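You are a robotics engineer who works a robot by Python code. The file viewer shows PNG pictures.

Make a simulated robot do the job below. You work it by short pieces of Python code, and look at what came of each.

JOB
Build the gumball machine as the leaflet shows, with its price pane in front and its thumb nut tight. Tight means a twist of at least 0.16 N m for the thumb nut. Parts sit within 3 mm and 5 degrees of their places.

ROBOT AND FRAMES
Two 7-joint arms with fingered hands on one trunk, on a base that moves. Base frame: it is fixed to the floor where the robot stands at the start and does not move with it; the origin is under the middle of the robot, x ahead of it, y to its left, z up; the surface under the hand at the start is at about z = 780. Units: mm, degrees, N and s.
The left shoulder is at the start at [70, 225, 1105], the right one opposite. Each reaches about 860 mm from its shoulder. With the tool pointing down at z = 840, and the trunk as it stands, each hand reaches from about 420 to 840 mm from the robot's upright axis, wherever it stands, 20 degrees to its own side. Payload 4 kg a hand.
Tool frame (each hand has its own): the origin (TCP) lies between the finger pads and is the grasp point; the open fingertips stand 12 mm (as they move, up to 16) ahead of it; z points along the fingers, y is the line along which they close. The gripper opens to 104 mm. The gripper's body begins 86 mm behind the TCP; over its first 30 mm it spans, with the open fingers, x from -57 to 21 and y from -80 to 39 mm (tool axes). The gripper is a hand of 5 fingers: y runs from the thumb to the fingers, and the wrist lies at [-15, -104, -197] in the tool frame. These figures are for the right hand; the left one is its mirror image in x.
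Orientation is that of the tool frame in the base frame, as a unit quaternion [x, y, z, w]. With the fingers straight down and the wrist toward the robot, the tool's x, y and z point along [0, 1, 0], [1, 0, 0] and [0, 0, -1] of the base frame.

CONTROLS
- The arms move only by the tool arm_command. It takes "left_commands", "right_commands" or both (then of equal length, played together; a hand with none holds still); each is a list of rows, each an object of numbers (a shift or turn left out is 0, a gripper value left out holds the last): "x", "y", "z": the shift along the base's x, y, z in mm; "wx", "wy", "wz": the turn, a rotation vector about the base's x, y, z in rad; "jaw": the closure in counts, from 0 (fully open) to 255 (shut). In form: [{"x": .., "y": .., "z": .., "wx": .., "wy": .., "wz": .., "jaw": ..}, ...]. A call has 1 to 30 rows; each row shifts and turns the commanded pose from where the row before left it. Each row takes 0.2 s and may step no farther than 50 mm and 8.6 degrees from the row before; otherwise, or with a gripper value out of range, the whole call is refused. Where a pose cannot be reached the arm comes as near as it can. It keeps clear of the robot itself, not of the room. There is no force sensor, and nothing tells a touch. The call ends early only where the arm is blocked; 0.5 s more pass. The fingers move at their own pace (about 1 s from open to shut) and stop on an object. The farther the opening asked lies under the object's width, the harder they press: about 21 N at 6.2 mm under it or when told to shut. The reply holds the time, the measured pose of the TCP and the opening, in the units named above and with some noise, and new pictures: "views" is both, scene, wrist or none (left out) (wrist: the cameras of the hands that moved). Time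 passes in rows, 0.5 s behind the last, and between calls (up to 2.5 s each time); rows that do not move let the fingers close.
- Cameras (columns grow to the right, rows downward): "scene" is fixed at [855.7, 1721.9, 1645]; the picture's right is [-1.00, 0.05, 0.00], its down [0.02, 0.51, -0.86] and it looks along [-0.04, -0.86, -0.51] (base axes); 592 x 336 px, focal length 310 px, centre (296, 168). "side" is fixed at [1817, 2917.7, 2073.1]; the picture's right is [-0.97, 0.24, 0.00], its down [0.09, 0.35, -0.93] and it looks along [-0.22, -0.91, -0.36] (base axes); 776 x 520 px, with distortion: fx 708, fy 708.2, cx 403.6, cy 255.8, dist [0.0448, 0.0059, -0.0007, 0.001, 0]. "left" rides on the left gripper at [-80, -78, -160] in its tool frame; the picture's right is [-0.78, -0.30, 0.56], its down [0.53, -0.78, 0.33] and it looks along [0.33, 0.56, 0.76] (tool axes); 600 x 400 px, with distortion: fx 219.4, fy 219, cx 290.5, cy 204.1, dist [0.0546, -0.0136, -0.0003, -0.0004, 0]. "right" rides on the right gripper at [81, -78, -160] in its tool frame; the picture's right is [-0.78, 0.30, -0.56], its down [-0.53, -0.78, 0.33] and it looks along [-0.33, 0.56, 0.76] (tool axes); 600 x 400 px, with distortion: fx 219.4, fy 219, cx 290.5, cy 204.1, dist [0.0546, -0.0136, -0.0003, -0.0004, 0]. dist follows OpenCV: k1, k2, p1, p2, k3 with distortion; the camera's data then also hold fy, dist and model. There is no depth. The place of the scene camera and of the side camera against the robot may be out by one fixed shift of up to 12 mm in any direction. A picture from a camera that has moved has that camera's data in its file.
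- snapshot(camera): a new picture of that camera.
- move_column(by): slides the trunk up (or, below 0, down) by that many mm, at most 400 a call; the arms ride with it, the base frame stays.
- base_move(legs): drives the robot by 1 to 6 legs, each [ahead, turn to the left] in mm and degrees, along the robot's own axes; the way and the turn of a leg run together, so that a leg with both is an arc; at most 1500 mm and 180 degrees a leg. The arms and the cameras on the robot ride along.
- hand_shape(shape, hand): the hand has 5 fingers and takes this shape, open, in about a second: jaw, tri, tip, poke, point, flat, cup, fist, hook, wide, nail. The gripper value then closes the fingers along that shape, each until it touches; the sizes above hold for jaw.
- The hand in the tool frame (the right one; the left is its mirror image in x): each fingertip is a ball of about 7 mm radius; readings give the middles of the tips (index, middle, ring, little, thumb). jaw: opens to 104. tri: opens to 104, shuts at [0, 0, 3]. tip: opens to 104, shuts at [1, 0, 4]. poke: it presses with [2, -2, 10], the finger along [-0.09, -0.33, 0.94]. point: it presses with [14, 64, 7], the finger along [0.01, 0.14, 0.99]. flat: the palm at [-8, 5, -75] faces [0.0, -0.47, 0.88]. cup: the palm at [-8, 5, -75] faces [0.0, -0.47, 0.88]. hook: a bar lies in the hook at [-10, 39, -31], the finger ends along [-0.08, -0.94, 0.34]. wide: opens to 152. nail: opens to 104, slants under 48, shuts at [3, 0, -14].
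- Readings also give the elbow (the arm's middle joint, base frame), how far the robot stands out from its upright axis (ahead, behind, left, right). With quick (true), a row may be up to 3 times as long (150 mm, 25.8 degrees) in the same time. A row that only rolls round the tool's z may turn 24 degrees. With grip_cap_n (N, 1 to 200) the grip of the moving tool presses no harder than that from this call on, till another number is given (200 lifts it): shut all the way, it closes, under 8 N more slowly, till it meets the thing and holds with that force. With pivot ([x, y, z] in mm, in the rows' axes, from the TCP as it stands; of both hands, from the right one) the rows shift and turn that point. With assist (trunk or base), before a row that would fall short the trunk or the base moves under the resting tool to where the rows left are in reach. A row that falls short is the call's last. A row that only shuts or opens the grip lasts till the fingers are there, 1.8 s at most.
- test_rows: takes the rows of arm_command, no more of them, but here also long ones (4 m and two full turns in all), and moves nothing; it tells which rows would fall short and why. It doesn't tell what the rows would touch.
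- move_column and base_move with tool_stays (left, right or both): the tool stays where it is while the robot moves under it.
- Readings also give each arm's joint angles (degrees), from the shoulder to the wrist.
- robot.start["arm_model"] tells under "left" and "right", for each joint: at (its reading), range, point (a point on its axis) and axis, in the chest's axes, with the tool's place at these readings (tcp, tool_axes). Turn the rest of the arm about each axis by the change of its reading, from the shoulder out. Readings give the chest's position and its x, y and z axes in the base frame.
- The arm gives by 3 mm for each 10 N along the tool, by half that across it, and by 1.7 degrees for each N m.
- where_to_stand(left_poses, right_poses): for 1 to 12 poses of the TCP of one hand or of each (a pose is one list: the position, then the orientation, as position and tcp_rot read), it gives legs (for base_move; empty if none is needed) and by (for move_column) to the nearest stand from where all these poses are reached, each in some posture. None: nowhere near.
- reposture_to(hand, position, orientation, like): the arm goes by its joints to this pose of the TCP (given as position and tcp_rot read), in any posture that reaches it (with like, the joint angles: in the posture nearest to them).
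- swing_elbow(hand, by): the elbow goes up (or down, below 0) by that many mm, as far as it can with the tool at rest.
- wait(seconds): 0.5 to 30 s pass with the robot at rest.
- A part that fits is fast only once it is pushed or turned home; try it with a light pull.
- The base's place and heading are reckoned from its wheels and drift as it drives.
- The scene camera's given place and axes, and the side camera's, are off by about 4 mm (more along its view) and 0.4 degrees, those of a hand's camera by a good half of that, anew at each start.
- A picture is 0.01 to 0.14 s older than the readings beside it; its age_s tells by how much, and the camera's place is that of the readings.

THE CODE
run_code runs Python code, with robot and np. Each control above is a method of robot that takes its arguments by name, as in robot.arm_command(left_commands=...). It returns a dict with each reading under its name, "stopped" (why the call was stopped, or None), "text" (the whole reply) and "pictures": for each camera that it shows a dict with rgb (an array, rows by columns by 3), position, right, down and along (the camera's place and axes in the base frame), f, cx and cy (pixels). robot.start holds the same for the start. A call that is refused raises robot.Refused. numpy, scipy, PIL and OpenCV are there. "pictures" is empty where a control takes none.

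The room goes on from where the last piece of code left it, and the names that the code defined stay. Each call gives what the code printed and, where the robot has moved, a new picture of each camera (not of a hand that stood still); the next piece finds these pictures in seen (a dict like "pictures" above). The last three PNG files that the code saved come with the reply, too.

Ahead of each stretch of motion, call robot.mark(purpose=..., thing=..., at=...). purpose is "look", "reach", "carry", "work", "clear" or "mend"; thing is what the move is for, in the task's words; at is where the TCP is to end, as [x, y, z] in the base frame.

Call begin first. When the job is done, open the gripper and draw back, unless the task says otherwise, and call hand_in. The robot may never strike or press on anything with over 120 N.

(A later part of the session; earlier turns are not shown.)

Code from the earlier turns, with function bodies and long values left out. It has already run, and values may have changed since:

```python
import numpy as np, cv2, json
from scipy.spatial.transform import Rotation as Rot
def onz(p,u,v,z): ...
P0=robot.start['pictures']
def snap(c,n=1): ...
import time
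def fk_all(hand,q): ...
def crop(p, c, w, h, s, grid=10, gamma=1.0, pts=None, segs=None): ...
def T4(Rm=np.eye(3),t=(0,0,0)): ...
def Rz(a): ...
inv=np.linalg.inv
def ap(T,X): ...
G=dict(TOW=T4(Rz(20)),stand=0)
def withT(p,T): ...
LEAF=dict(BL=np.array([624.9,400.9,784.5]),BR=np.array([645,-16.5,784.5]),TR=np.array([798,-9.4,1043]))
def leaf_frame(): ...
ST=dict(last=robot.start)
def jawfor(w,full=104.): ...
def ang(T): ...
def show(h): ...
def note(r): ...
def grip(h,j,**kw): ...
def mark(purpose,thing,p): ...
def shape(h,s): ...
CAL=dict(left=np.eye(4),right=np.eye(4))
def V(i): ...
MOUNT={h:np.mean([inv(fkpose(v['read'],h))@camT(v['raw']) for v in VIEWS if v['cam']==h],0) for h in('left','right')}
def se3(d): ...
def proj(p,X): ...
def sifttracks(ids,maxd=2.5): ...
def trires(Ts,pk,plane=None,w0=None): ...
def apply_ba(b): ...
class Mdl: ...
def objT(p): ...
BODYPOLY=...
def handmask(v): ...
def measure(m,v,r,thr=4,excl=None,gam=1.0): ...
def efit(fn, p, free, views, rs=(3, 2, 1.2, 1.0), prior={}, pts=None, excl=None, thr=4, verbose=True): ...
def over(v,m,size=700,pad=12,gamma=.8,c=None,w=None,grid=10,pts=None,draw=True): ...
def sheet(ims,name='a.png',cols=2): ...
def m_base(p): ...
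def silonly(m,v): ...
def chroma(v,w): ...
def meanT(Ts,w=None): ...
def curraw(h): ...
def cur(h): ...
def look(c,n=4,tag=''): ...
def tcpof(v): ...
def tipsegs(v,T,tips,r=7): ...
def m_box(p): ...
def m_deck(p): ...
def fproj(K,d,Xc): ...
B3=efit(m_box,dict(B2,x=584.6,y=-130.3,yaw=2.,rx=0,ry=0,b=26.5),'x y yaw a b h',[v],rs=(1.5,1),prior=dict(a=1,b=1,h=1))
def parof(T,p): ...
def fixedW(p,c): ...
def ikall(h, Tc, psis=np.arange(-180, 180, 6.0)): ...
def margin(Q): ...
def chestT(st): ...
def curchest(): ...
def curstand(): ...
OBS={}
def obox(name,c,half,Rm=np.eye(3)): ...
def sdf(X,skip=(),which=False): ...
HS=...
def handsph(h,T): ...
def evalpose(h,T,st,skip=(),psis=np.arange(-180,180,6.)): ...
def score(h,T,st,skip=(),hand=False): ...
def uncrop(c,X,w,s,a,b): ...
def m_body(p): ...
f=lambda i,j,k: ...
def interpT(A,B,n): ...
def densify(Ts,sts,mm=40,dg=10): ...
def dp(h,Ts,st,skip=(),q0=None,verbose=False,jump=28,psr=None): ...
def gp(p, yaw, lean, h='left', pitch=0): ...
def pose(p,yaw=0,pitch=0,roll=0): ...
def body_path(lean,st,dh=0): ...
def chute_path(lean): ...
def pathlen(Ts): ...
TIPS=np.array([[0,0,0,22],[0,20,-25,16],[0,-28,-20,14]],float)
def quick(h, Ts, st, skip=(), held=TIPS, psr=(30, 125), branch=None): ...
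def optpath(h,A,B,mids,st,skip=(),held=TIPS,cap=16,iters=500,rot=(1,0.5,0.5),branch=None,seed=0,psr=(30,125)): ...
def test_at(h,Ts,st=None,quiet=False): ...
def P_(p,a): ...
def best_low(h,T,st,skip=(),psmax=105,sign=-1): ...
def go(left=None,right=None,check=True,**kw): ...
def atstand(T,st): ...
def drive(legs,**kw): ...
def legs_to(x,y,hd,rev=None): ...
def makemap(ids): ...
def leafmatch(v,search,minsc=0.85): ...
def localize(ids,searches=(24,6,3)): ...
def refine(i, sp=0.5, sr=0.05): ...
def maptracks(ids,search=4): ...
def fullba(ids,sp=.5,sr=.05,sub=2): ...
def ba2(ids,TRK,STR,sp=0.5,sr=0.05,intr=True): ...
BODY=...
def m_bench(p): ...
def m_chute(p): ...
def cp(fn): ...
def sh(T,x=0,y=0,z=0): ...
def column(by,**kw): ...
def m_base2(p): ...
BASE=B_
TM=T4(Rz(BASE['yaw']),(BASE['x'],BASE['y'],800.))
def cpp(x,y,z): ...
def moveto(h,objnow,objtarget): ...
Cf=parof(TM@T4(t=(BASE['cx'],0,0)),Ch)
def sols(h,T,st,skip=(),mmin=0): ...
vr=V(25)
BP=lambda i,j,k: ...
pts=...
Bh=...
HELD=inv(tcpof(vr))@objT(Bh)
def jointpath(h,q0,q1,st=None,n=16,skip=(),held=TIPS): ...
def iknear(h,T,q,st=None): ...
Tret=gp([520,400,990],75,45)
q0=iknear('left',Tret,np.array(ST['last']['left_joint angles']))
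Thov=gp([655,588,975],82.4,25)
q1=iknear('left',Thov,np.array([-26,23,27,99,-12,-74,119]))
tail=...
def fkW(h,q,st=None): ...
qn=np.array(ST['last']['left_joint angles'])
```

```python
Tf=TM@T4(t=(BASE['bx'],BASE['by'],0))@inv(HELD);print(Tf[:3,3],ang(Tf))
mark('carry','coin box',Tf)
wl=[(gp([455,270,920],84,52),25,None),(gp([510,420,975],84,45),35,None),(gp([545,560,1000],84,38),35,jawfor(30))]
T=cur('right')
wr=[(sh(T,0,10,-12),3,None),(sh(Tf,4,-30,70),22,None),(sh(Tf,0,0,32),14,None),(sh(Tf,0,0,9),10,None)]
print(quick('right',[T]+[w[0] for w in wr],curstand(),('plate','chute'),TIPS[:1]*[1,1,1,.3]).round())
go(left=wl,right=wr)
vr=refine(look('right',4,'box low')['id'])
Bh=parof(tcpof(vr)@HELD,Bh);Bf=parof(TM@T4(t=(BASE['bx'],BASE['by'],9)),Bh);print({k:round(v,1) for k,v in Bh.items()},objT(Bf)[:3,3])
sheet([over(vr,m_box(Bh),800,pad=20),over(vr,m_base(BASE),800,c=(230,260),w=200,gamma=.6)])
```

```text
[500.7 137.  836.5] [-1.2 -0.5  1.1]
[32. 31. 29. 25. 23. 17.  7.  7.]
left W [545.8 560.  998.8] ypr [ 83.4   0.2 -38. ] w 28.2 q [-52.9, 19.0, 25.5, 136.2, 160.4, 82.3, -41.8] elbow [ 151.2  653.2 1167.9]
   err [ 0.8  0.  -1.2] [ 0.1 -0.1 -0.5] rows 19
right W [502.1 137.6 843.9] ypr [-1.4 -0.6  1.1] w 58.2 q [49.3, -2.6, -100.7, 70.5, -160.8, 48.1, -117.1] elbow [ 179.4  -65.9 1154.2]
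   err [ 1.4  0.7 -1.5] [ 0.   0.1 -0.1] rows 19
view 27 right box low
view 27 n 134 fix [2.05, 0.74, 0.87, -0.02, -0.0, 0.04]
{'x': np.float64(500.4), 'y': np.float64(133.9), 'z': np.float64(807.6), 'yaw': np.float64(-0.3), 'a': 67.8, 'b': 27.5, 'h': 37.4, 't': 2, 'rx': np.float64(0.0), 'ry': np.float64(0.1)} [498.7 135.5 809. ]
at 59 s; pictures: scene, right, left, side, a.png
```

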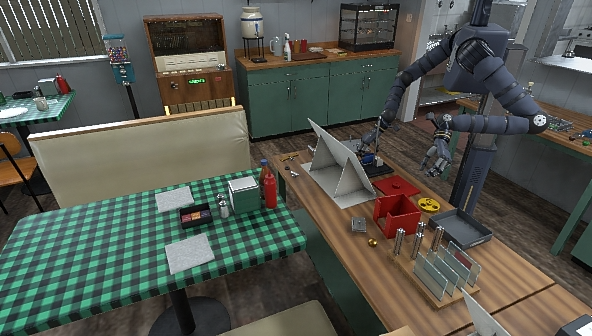

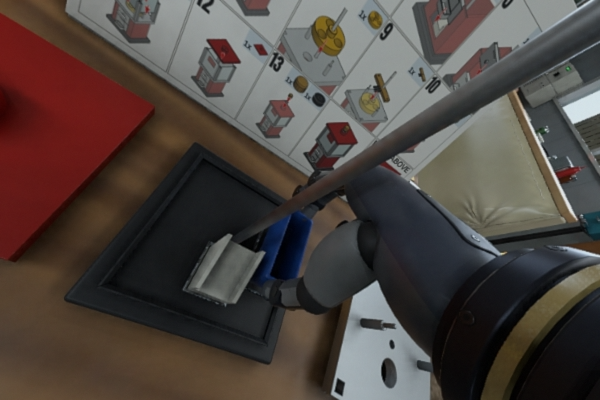

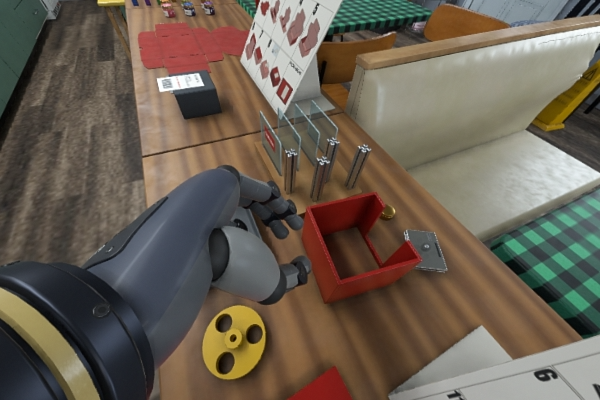

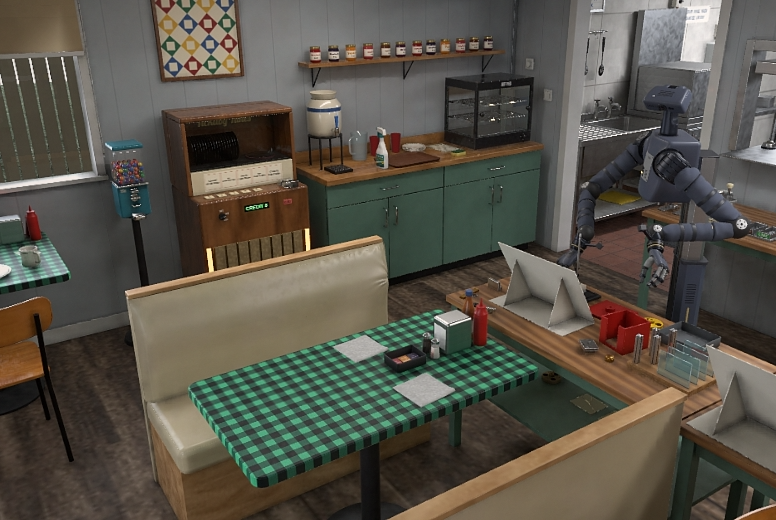

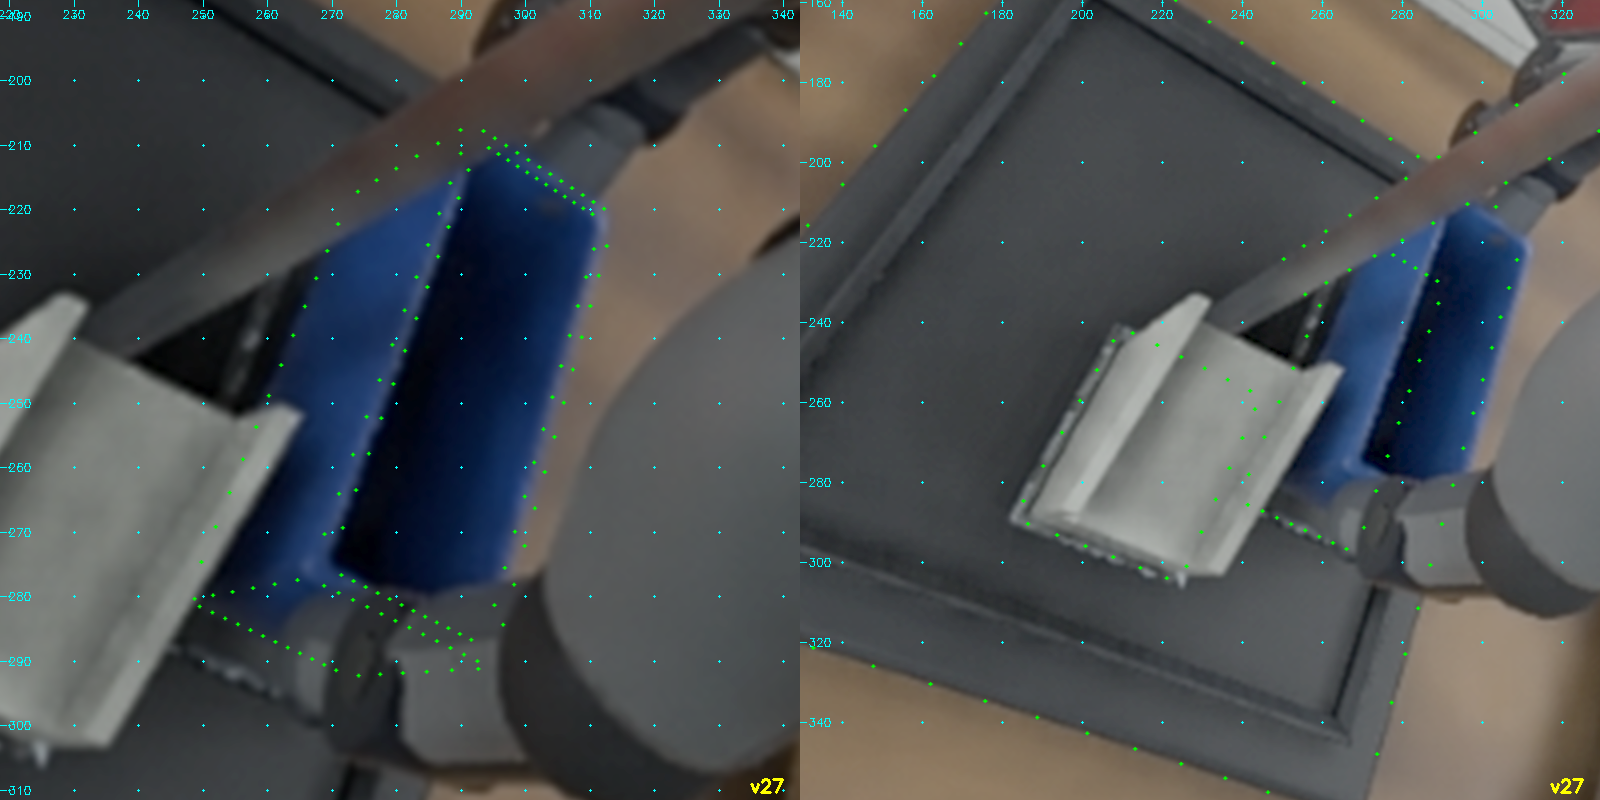

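```python
vlA=look('left',6,'parts left')
d=ap(TM,[BASE['bx'],BASE['by'],0])-objT(Bh)[:3,3];print(d);T=cur('right')
go(right=[(sh(T,d[0],d[1],-1.5),2,None),(sh(T,d[0],d[1],d[2]-1.2),2.5,None)],smooth=2)
vr=refine(look('right',4,'box down')['id'])
Bf=parof(TM@T4(t=(BASE['bx'],BASE['by'],0)),Bh)
print(objT(parof(tcpof(vr)@HELD,Bh))[:3,3],objT(Bf)[:3,3])
sheet([over(vr,m_box(Bf),800,pad=20),over(vr,m_box(Bf),800,pad=20,draw=False,gamma=.5)])
```

```text
view 28 left parts left
[-1.8  1.6 -7.6]
right W [498.3 139.1 834.6] ypr [-1.4 -0.5  1.1] w 58.2 q [45.8, -2.6, -97.5, 69.0, -163.3, 47.8, -120.0] elbow [ 169.2  -62.2 1140.2]
   err [-2.  -0.2 -0.5] [-0.1 -0.  -0.1] rows 6
view 29 right box down
view 29 n 146 fix [2.61, -0.43, 0.84, 0.0, -0.0, 0.01]
[497.8 135.5 799. ] [498.7 135.5 800. ]
at 61 s; pictures: scene, right, side, a.png
```

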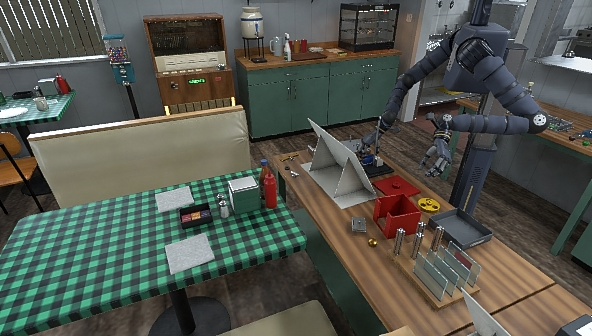

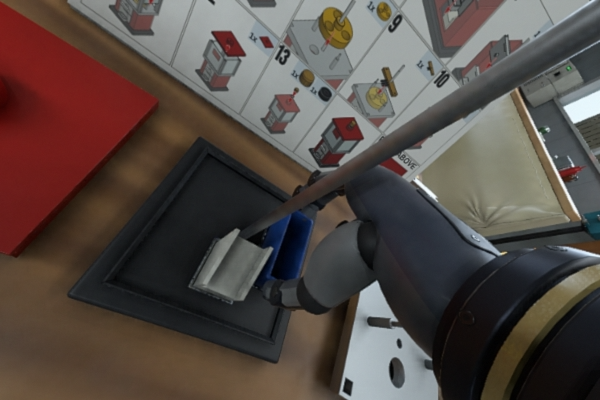

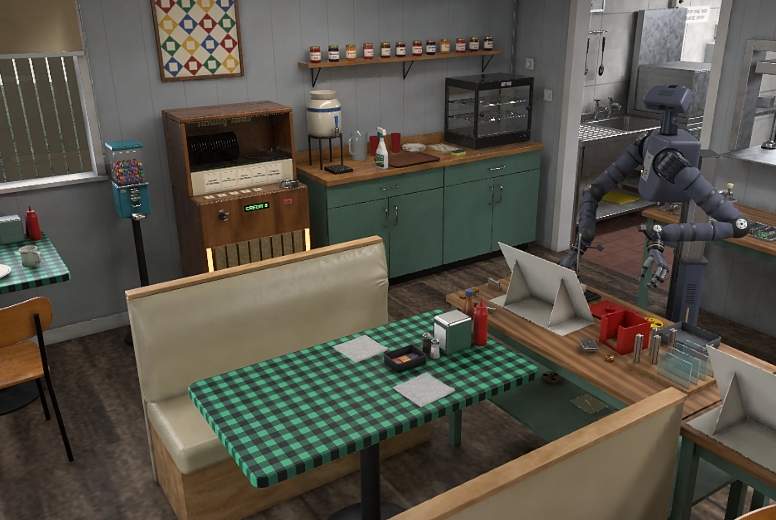

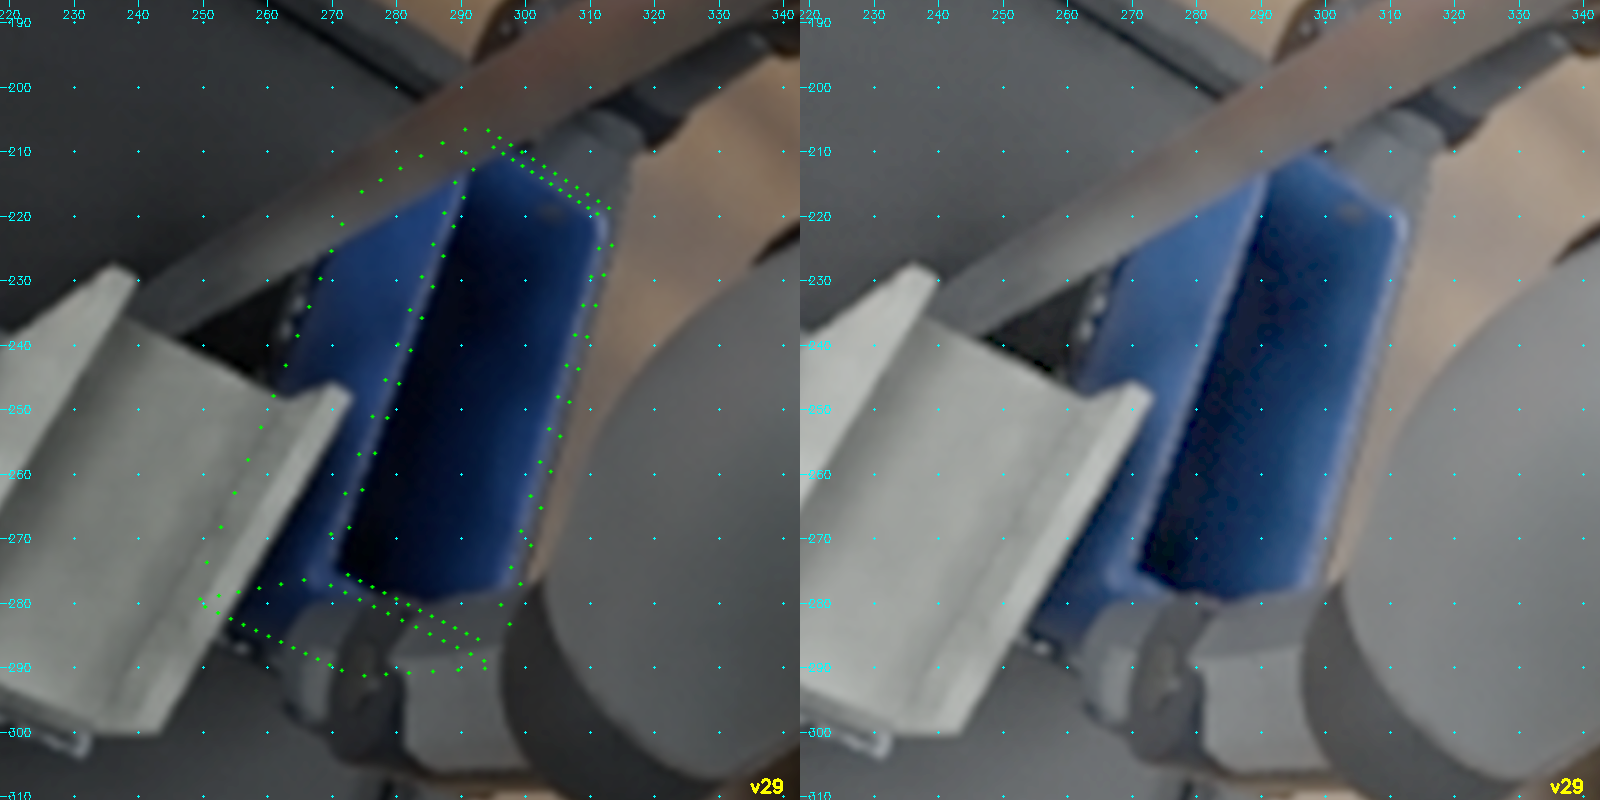

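```python
HMASK={}
for h in('left','right'):
    m=np.zeros((400,600),np.uint8);cv2.fillPoly(m,[np.array(BODYPOLY[h])],1)
    cv2.fillPoly(m,[np.array([(283,185),(345,160),(345,215),(310,222)] if h=='right' else [(238,168),(300,190),(300,215),(240,225)])],1)
    cv2.fillPoly(m,[np.array([(252,290),(300,275),(310,305),(255,332)] if h=='right' else [(282,275),(330,285),(335,335),(280,315)])],1)
    HMASK[h]=cv2.distanceTransform(1-m,cv2.DIST_L2,3)
def viewpose(h,pts,camwant,T0=None,st=None,keep=(),skip=(),wmove=0.15,wcam=1.0,iters=700,clear=35,branch=None,seed=0,edge=25,psr=(50,115)):
    T0=cur(h) if T0 is None else T0;st=curstand() if st is None else st;rg=np.random.default_rng(seed);pts=np.array(pts,float)
    old=dict(OBS)
    for k,(c,hf) in enumerate(keep): obox('keep%d'%k,c,hf)
    tp=np.array([[0,50,0,25],[0,-50,0,20],[0,0,0,15]],float)
    def cost(T):
        c=withT(P0[h],T@MOUNT[h]@CAL[h]);z=(pts-c['position'])@c['along']
        q=proj(c,pts);e=np.minimum(np.minimum(q[:,0],599-q[:,0]),np.minimum(q[:,1],399-q[:,1]));qi=np.clip(q,0,[599,399]).astype(int);e=np.minimum(e,HMASK[h][qi[:,1],qi[:,0]]+15)
        pen=3*np.maximum(edge-e,0).sum()+(z<40).sum()*300
        hp,hr=handsph(h,T);ch=min((sdf(hp,skip)-hr).min(),(sdf(ap(T,tp[:,:3]),skip)-tp[:,3]).min());pen+=8*max(clear-ch,0)
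        s=quick(h,[T,T],st,skip,tp,psr,branch)[0];pen+=12*max(15-s,0)
        return pen+wcam*np.linalg.norm(c['position']-camwant)+wmove*pathlen([T0,T]),(round(pen),round(ch),round(s),c['position'].round(),q.round().tolist())
    best=None
    T=T0.copy();T[:3,3]+=np.array(camwant)-(T0@MOUNT[h])[:3,3];c,inf=cost(T)
    for it in range(iters):
        sg=rg.choice([4,12,35]);U=T@MOUNT[h]@se3(np.r_[rg.normal(0,sg,3),rg.normal(0,sg/2,3)])@inv(MOUNT[h]);c2,i2=cost(U)
        if c2<c:T,c,inf=U,c2,i2
    OBS.clear();OBS.update(old);print(h,T[:3,3].round(),ang(T).round(),inf);return T
obox('box',(498.7,135.5,819),(34,14,19))
rimpts=ap(TM,[[-65,-65,3],[65,-65,3],[-65,65,3],[-65,-65,40]])
Tv=viewpose('right',rimpts,[345,40,990],keep=[((500,174,1000),(75,95,230))],branch=None)
```

```text
right [362.  12. 885.] [ -6. -18.  -4.] (0, 38, 25, array([ 344.,  111., 1054.]), [[205.0, 143.0], [254.0, 54.0], [45.0, 48.0], [211.0, 132.0]])
at 61 s; pictures: none, as the robot has not moved
```

```python
T=cur('right');mark('clear','coin box',Tv)
grip('right',jawfor(84))
go(right=[(sh(T,0,-2,28),12,None),(sh(T,-15,-25,55),22,None),(Tv,30,jawfor(50))])
vr=refine(look('right',4,'after box')['id'])
Bf=parof(TM@T4(t=(BASE['bx'],BASE['by'],0)),Bh)
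sheet([over(vr,m_box(Bf),800,pad=20),over(vr,m_chute(Cf),800,pad=20),over(vr,m_base(BASE),800,gamma=.6),over(vlA,m_body(BODY),800)])
```

```text
right W [498.4 139.2 834.3] ypr [-1.4 -0.5  1.1] w 86.8 q [45.8, -2.6, -97.5, 68.9, -163.3, 47.7, -120.0] elbow [ 169.2  -62.2 1140.2]
   tips [[8.3, 49.0, 3.6], [-8.0, 48.6, 3.6], [-25.5, -7.1, -57.6], [-36.2, -9.6, -62.1], [0.1, -49.5, 3.5]]
right W [363.2  11.4 886.8] ypr [ -6.2 -17.8  -4. ] w 48.4 q [54.4, 21.7, -96.7, 98.7, -145.0, 68.4, -125.5] elbow [  95.  -178.6 1189.5]
   err [ 1.  -0.1  1.5] [0.2 0.  0.1] rows 12
view 30 right after box
view 30 few leaflet points 8
at 65 s; pictures: scene, right, side, a.png
```

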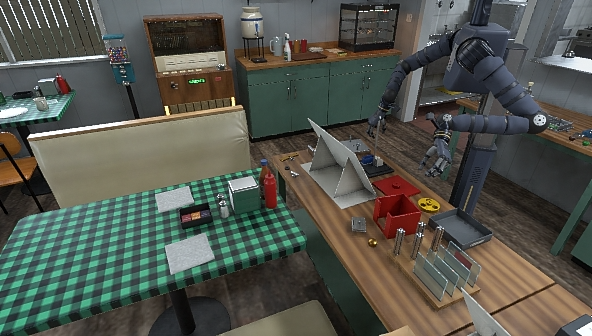

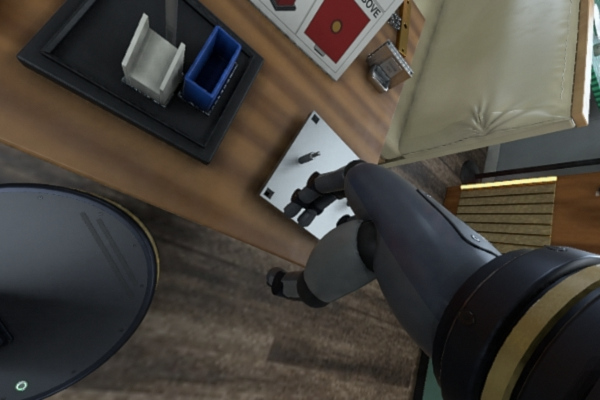

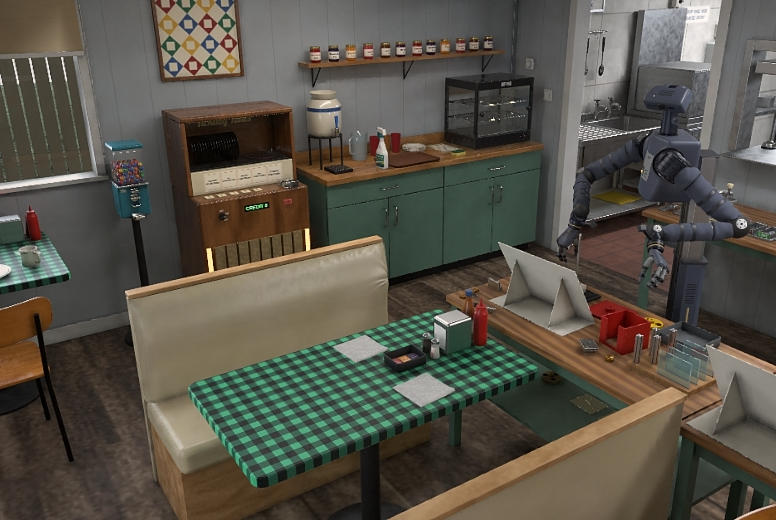

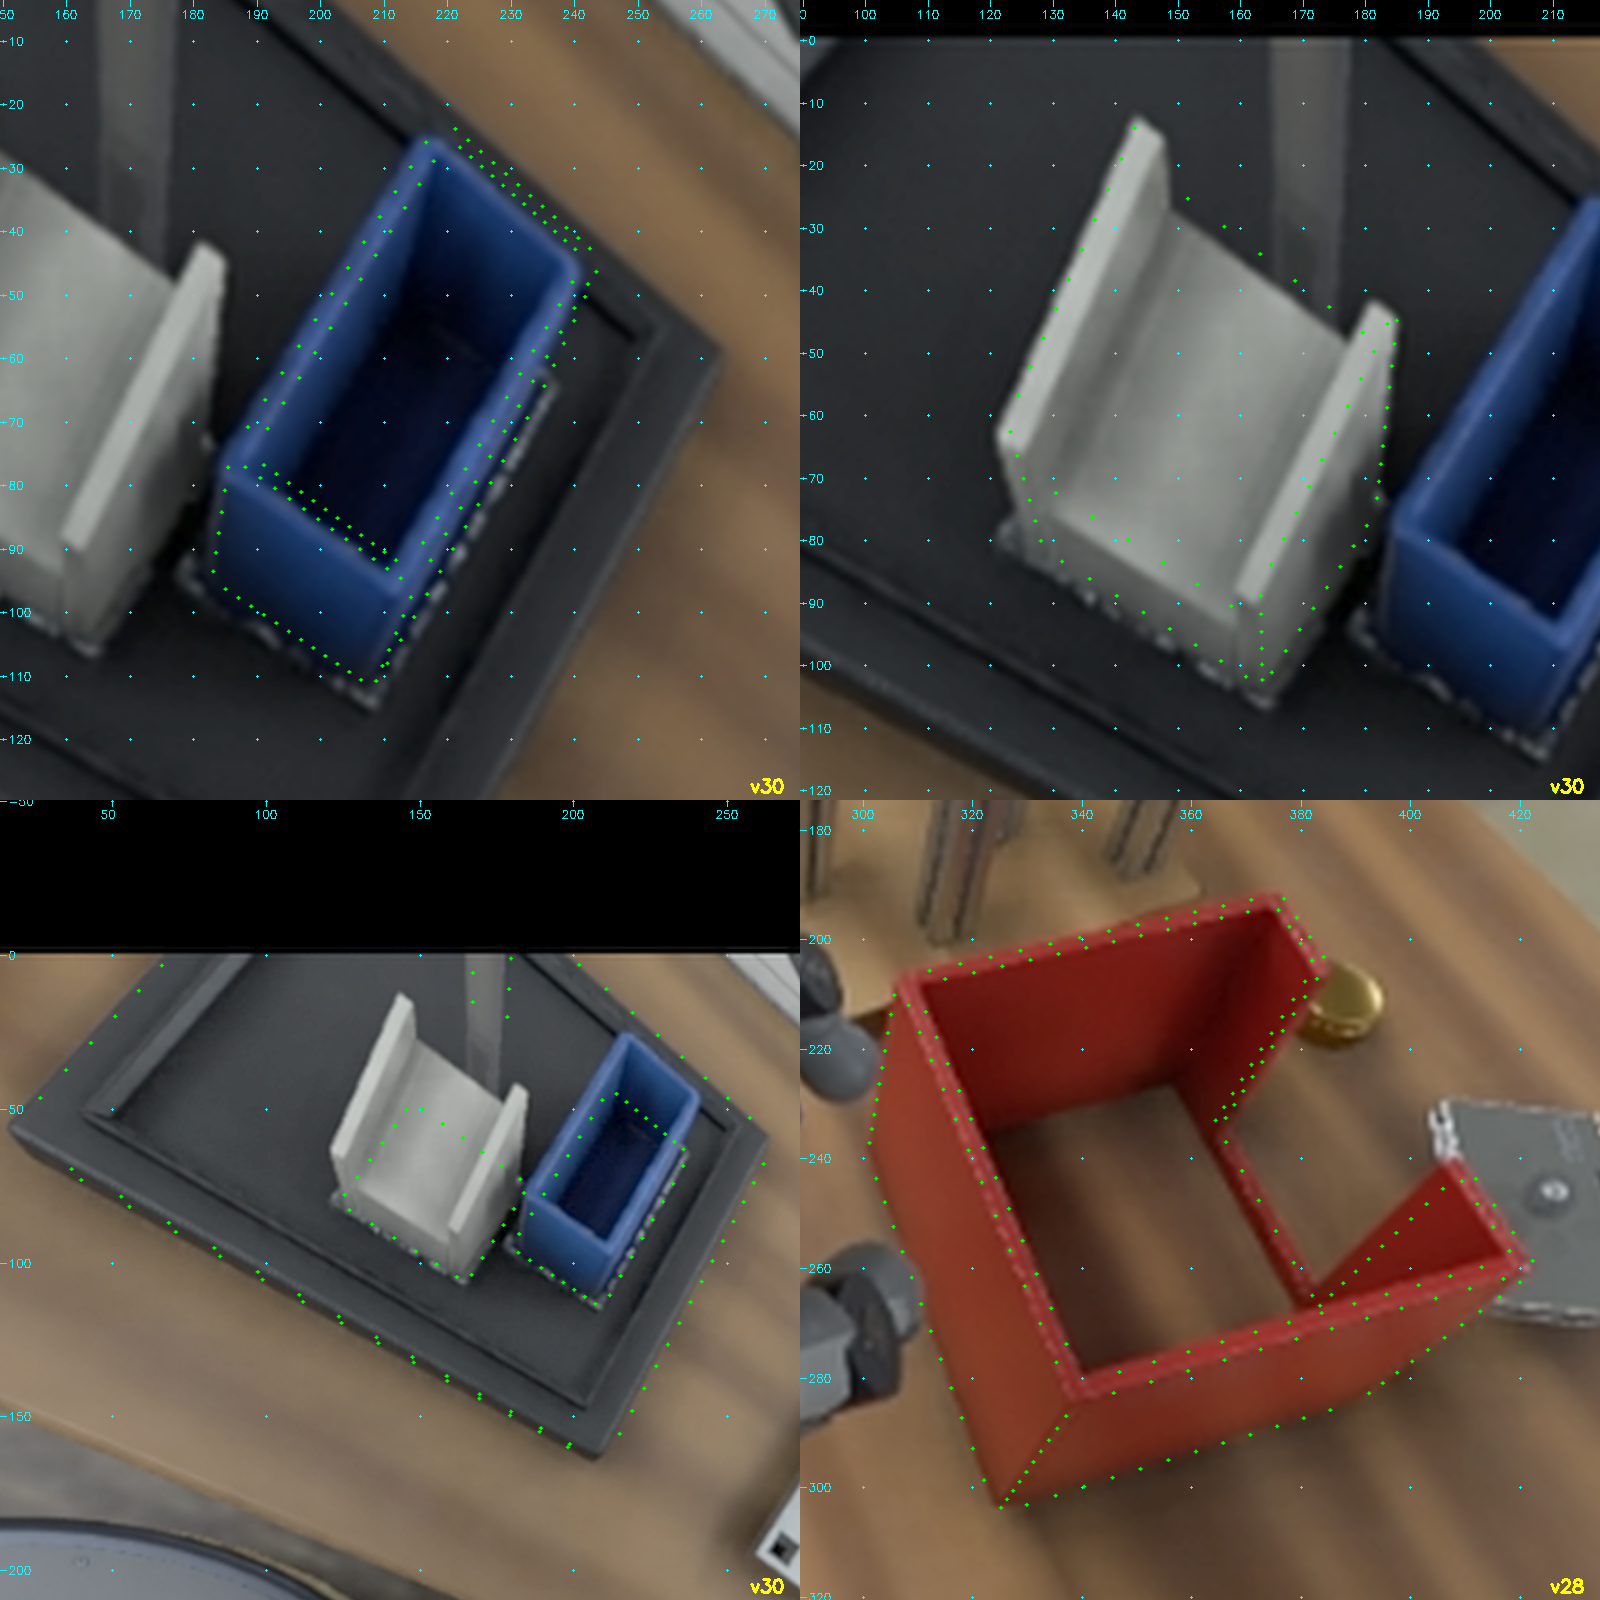

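```python
np.set_printoptions(precision=2)
t=time.time();ids=[0,1,2,3,4,5,6,8,10,11,12,13,14,15,17,18,19,20,24,26,27,28,29,30]
TR=maptracks(ids)[::4];SR=sifttracks(ids,2.0);SR=[t_ for t_ in SR if abs((t_['X']-LEAF['BL'])@np.cross(*leaf_frame()[1:3]))>15 or t_['X'][2]<780]
SR.sort(key=lambda t_:-len(t_['ob']));print(len(TR),len(SR));SR=SR[:1100]
b3=ba2(ids,TR,SR,sp=.6,intr=False);print(time.time()-t)
```

```text
122 1923
cost 365.3940301817797 
cal L [ 1.26 -1.45  1.51 -0.12  0.11  0.3 ] +- [0.31 0.35 0.59 0.02 0.03 0.04]
cal R [-2.62  2.21 -1.24 -0.06 -0.12  0.06] +- [0.49 0.38 0.52 0.04 0.03 0.04]
intr [-0.  0.  0.  0.  0.  0.  0.  0.] +- [0. 0. 0. 0. 0. 0. 0. 0.]
plane [ 0.07  0.04 -0.72] stands [-0.54  0.53  0.01]
0 [-0.29 -1.01 -0.78  0.01  0.01 -0.03] 0.06 0.23
1 [ 0.5   0.41 -0.45  0.02 -0.01 -0.02] 0.05 0.19
2 [-0.07 -0.25  0.03 -0.   -0.03 -0.01] 0.04 0.23
3 [-0.02 -0.48 -0.45  0.04  0.05  0.02] 0.04 0.19
4 [-0.16 -0.28  0.54  0.03  0.05  0.03] 0.05 0.23
5 [-0.86  0.58  0.62 -0.    0.03  0.01] 0.05 0.21
6 [-0.27 -0.17  0.2   0.03  0.   -0.03] 0.09 0.18
8 [-0.27  0.06  0.68 -0.02 -0.03 -0.04] 0.06 0.19
10 [-0.49  0.39 -0.55 -0.04 -0.02  0.01] 0.04 0.33
11 [-0.09  0.61 -1.05  0.02  0.02  0.05] 0.06 0.18
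12 [-0.05 -1.1  -1.27  0.02 -0.03 -0.05] 0.04 0.25
13 [ 1.41  0.03  0.57 -0.05  0.06 -0.  ] 0.06 0.18
numpy/_core/fromnumeric.py:3860: RuntimeWarning: Mean of empty slice.
  return _methods._mean(a, axis=axis, dtype=dtype,
numpy/_core/_methods.py:144: RuntimeWarning: invalid value encountered in scalar divide
  ret = ret.dtype.type(ret / rcount)
14 [-0.39  0.37 -0.94  0.01 -0.09  0.06] nan 0.21
15 [-0.51 -0.09  0.28  0.01 -0.03  0.01] nan 0.22
17 [-0.4  -0.2  -0.15  0.05  0.   -0.06] 0.11 0.19
18 [ 0.51  0.5  -0.62 -0.05  0.01  0.  ] 0.06 0.2
19 [-0.56 -0.03  0.13 -0.03 -0.04 -0.1 ] 0.05 0.08
20 [ 0.03  1.16  0.93 -0.05  0.05  0.06] 0.04 0.18
24 [-0.84 -0.31  0.29  0.02 -0.01  0.07] 0.06 0.07
26 [ 1.92  0.43  1.02 -0.02  0.07 -0.02] 0.05 0.08
27 [ 0.29  0.31  0.08 -0.03  0.01  0.03] 0.05 0.23
28 [-0.49  0.13  0.79 -0.   -0.    0.02] nan 0.09
29 [ 1.5  -1.14  0.14  0.08 -0.03 -0.01] 0.05 0.26
30 [-0.63  0.17 -0.07 -0.04 -0.03  0.01] 0.05 0.08
44.78492856025696
at 65 s; pictures: none, as the robot has not moved
```

```python
apply_ba(b3);MAP=makemap([0,1,2,3,4,5,10,11,12,18,19]);print(len(MAP))
BASE=efit(m_base,BASE,'x y z yaw a t bx by ba bb cx ca cb ph rr',[V(i) for i in(0,1,2,3,10,12,18,19,20)],rs=(2,1.5,1),prior=dict(t=3,ph=2,rr=1))
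TM=T4(Rz(BASE['yaw']),(BASE['x'],BASE['y'],800.))
BODY=efit(m_body,BODY,'x y z yaw a h s',[chroma(V(i),(1,-1.6,0.2)) for i in(0,2,4,11,18,19,28)],rs=(2,1.5,1),excl=['in'],thr=8,prior=dict(z=(780,1)))
BODY=efit(m_body,BODY,'t sl',[V(i) for i in(4,11,28)],rs=(1.5,1))
def m_rim(p):
    m=Mdl();m.T=TM@T4(Rz(p['yaw']),(p['x'],p['y'],0));a=p['ri']/2;m.rect(-a,a,-a,a,0,20,2,'foot');b=p['ro']/2;m.rect(-b,b,-b,b,p['hr'],20,0,'top');return m.fin()
RIM=dict(x=0,y=0,yaw=0,ri=127,ro=134,hr=6)
sheet([over(V(10),m_rim(RIM),900,c=(70,270),w=90,gamma=.45),over(V(19),m_rim(RIM),900,c=(345,235),w=70,gamma=.45),over(V(30),m_rim(RIM),900,c=(215,125),w=70,gamma=.45),over(V(30),m_rim(RIM),900,c=(55,45),w=70,gamma=.45)])
```

```text
493
x=493.92(0.03) y=173.88(0.02) z=793.24(0.16) yaw=-0.18(0.03) a=159.90(0.07) t=6.20(0.48) bx=5.04(0.07) by=-38.88(0.04) ba=73.84(0.11) bb=31.97(0.07) cx=-30.04(0.07) ca=42.23(0.12) cb=36.13(0.11) ph=7.47(0.21) rr=4.06(0.02)
   n/medres: [(0, 162, 0.13), (1, 98, 0.14), (2, 119, 0.24), (3, 35, 0.07), (10, 141, 0.16), (12, 145, 0.14), (18, 46, 0.25), (19, 128, 0.3), (20, 116, 0.11)]
x=673.83(0.09) y=587.91(0.10) z=780.29(0.16) yaw=172.30(0.06) a=125.35(0.12) h=109.33(0.19) s=61.94(0.32)
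   n/medres: [(0, 47, 0.12), (2, 46, 0.18), (4, 84, 0.19), (11, 49, 0.13), (18, 77, 0.13), (19, 81, 0.15), (28, 110, 0.25)]
t=4.76(0.06) sl=11.13(0.66)
   n/medres: [(4, 127, 0.25), (11, 86, 0.19), (28, 171, 0.22)]
at 65 s; pictures: a.png
```

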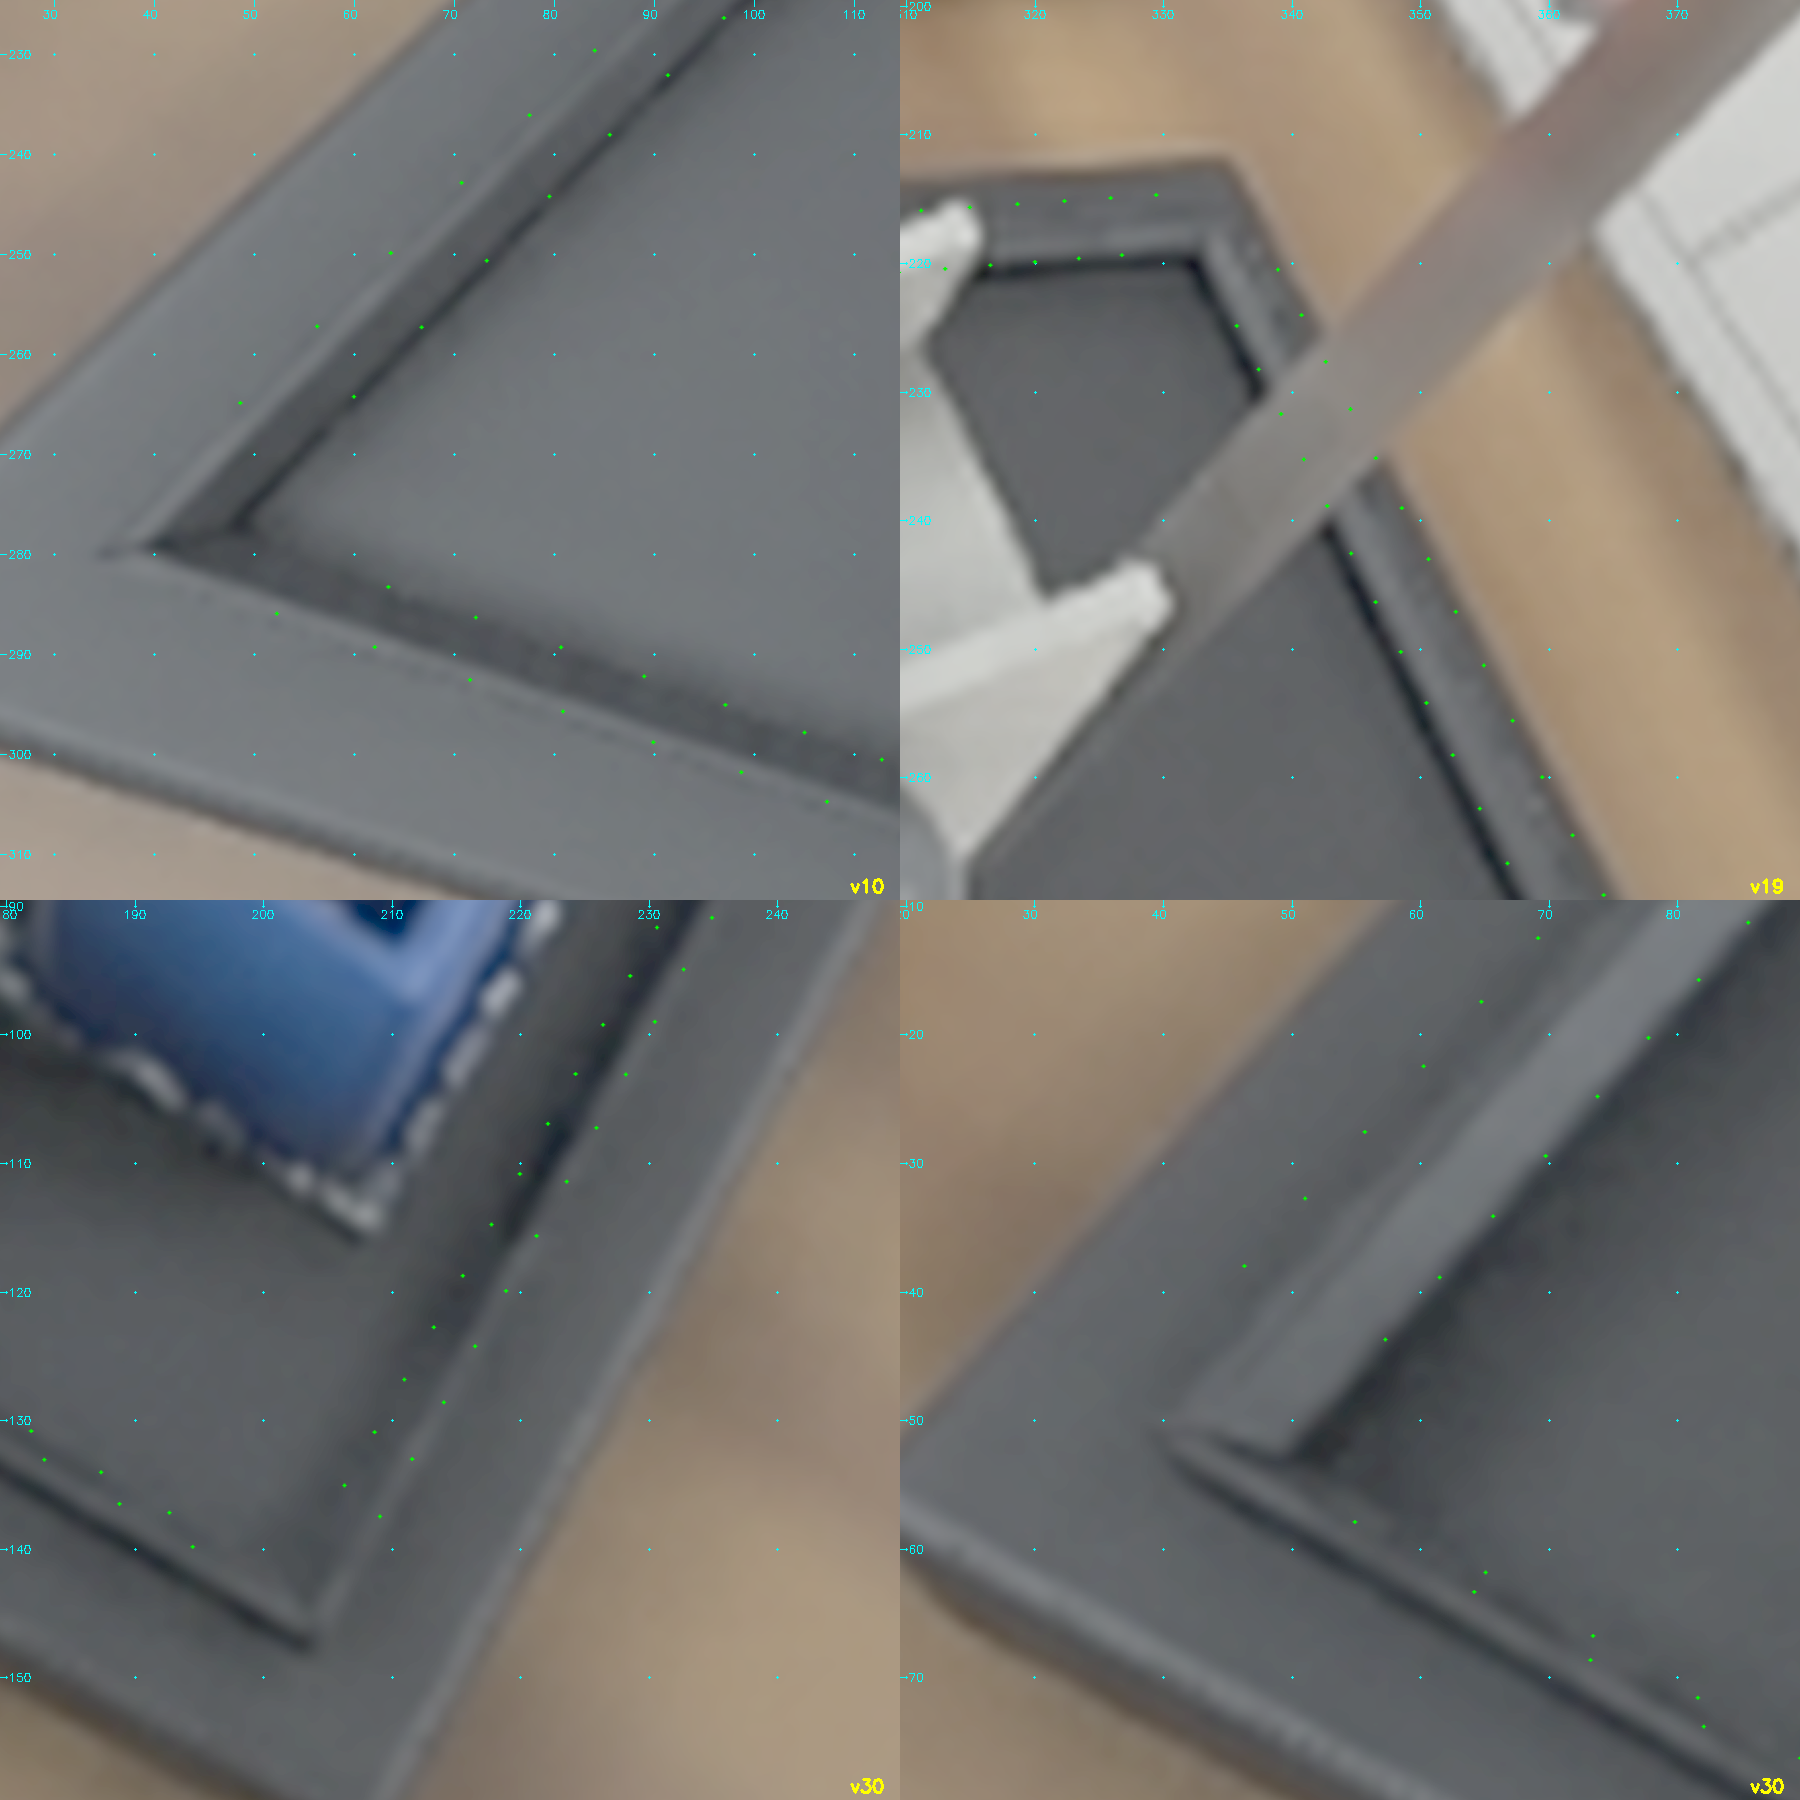

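```python
np.set_printoptions(precision=1)
def repost(h,T,like):
    To=G['TOW']@T
    r=note(robot.reposture_to(hand=h,position=To[:3,3].tolist(),orientation=Rot.from_matrix(To[:3,:3]).as_quat().tolist(),like=[float(v) for v in like]));show(h);print([l for l in r['text'].split('\n') if not l.startswith(('left_','right_','chest'))]);return r
v28=V(28)
print('posts',[onz(v28,*u,795).round() for u in[(290,192),(315,199),(350,188)]])
TB=objT(BODY);lean=28;yawb=BODY['yaw']-90
Tg=gp([0,0,0],yawb,lean);Tg[:3,3]=ap(TB,[12,0,BODY['h']-17]);print(Tg[:3,3],ang(Tg))
Thov=sh(Tg,-15,10,110);q1=iknear('left',Thov,np.array([-26,23,27,99,-12,-74,119]));print(q1,jointpath('left',ST['last']['left_joint angles'],q1))
```

```text
posts [array([643., 765., 795.]), array([686., 726., 795.]), array([775., 724., 795.])]
[661.9 589.5 872.6] [ 82.3   0.  -28. ]
[-32.9  24.8  37.2 117.8  -4.9 -84.8 113. ] [([546, 560, 997], 100), ([594, 550, 1041], 129), ([628, 530, 1088], 166), ([648, 501, 1131], 154), ([655, 466, 1164], 152), ([654, 429, 1183], 159), ([648, 393, 1188], 161), ([640, 362, 1178], 155), ([634, 341, 1155], 148), ([630, 331, 1122], 138), ([630, 335, 1085], 119), ([635, 353, 1047], 92), ([641, 386, 1014], 74), ([648, 430, 988], 58), ([653, 483, 973], 71), ([654, 541, 971], 58), ([647, 600, 983], 70)]
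at 65 s; pictures: none, as the robot has not moved
```

```python
mark('reach','body',Tg)
Thov=sh(Tg,-25,20,125);q1=iknear('left',Thov,np.array([-26,23,27,99,-12,-74,119]))
repost('left',Thov,q1)
shape('left','wide')
v=look('left',4,'over body')
tail=[sh(Tg,0,0,50),Tg,sh(Tg,0,0,170),gp([620,480,1170],20,lean),gp([560,320,1190],-45,lean),gp([506,174,1190],-90,lean),gp([506,174,892],-90,lean)]
test_at('left',tail)
sheet([over(v,m_body(BODY),900)],cols=1)
```

```text
left W [638.  609.7 997.8] ypr [ 82.4   0.  -28. ] w 30.1 q [-32.7, 21.7, 41.6, 120.7, -4.5, -85.5, 107.9] elbow [ 226.   609.  1105.5]
['time_s: 69.9', 'trunk travel left (down, up): [-867.0, 73.0]', 'robot x, y, heading: [-29.0, 290.0, -20.8]', 'stands out: [479.0, 270.0, 667.0, 390.0]']
left wide 147.9 [[-5.9, 80.9, -13.4], [11.2, 82.0, -12.0], [28.2, 72.3, -10.5], [46.3, 68.4, -26.8], [0.3, -82.2, -13.6]]
view 31 left over body
left every row is in reach
at 71 s; pictures: scene, left, side, a.png
```

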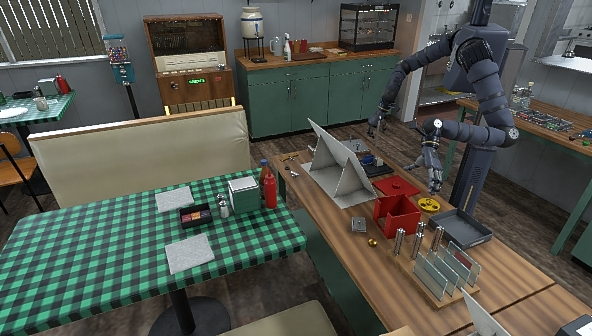

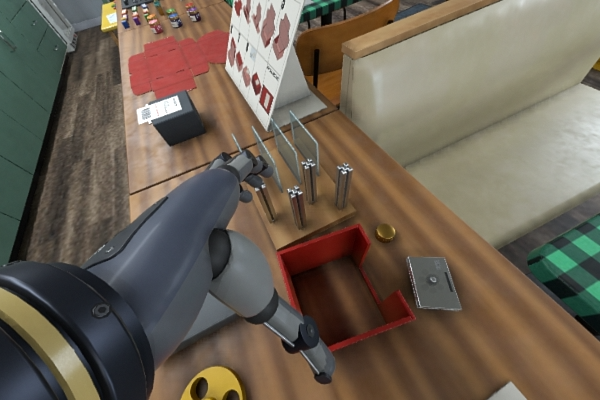

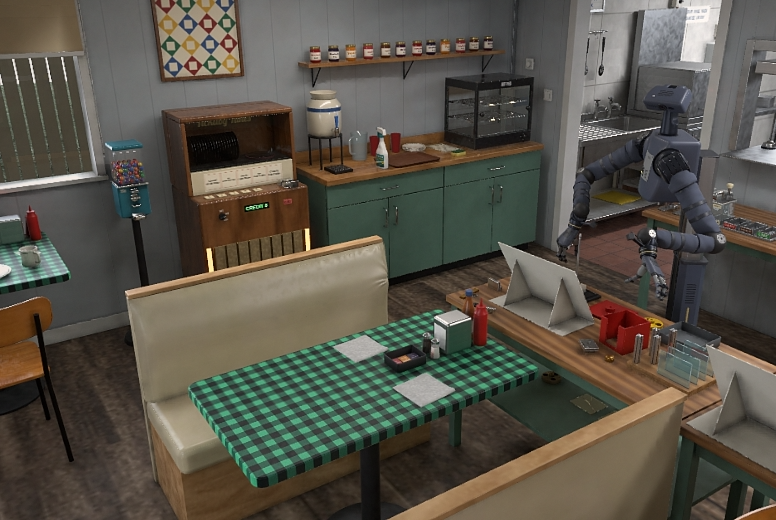

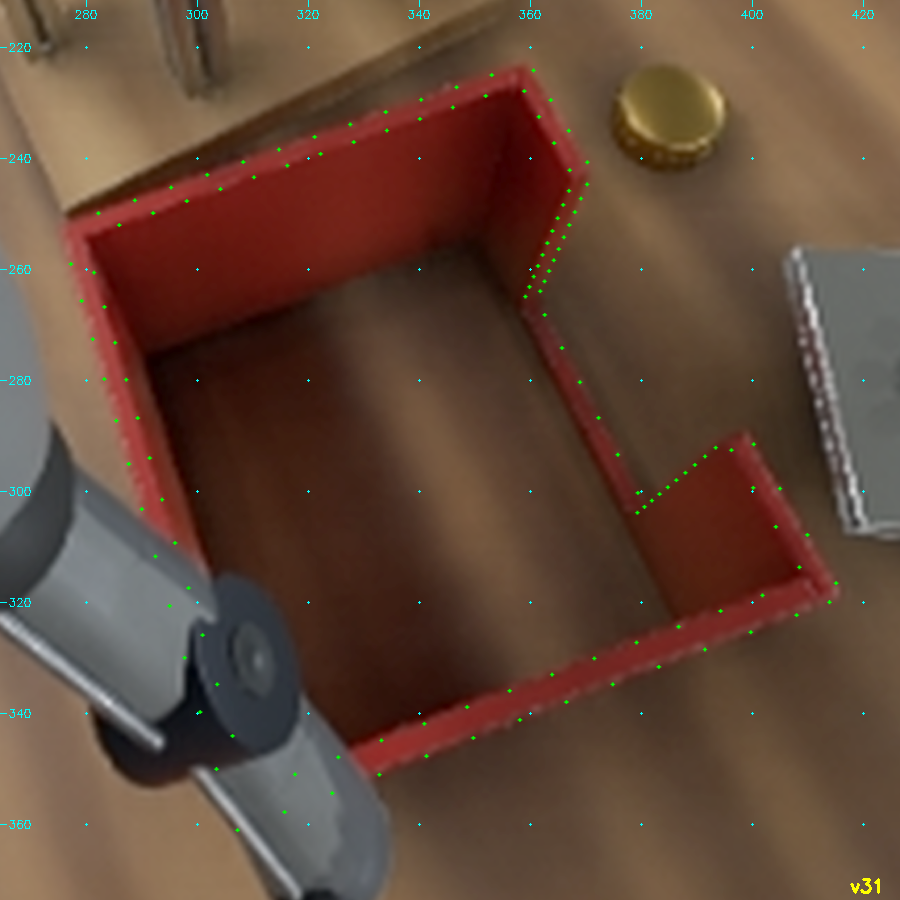

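```python
Tg=gp([0,0,0],yawb,lean);Tg[:3,3]=ap(TB,[5,0,BODY['h']-14])
Tp=Tg@T4(t=(0,6,0))
mark('reach','body',Tg)
go(left=[(sh(Tp,0,0,40),25,None),(Tp,10,None)])
print(ST['last']['left_fingertips'])
v=look('left',4,'body pregrasp');D2=fixedW(snap('side',4),'D');S2=fixedW(snap('scene',4),'S')
sheet([over(v,m_body(BODY),900),crop(S2,(405,195),90,90,10,grid=0),crop(D2,(630,305),90,90,10,grid=0)])
```

```text
left W [668.7 593.4 876. ] ypr [ 82.3  -0.1 -27.9] w 151.6 q [-24.2, 19.9, 30.3, 97.9, -14.8, -69.4, 116.5] elbow [ 248.5  576.7 1085.7]
   err [-0.9 -1.1  0.4] [-0.1  0.1 -0. ] rows 10
[[-5.6, 82.7, -14.8], [10.6, 83.2, -12.8], [27.1, 83.1, -17.0], [44.4, 76.8, -37.1], [-1.3, -83.9, -15.1]]
view 32 left body pregrasp
at 73 s; pictures: scene, left, side, a.png
```

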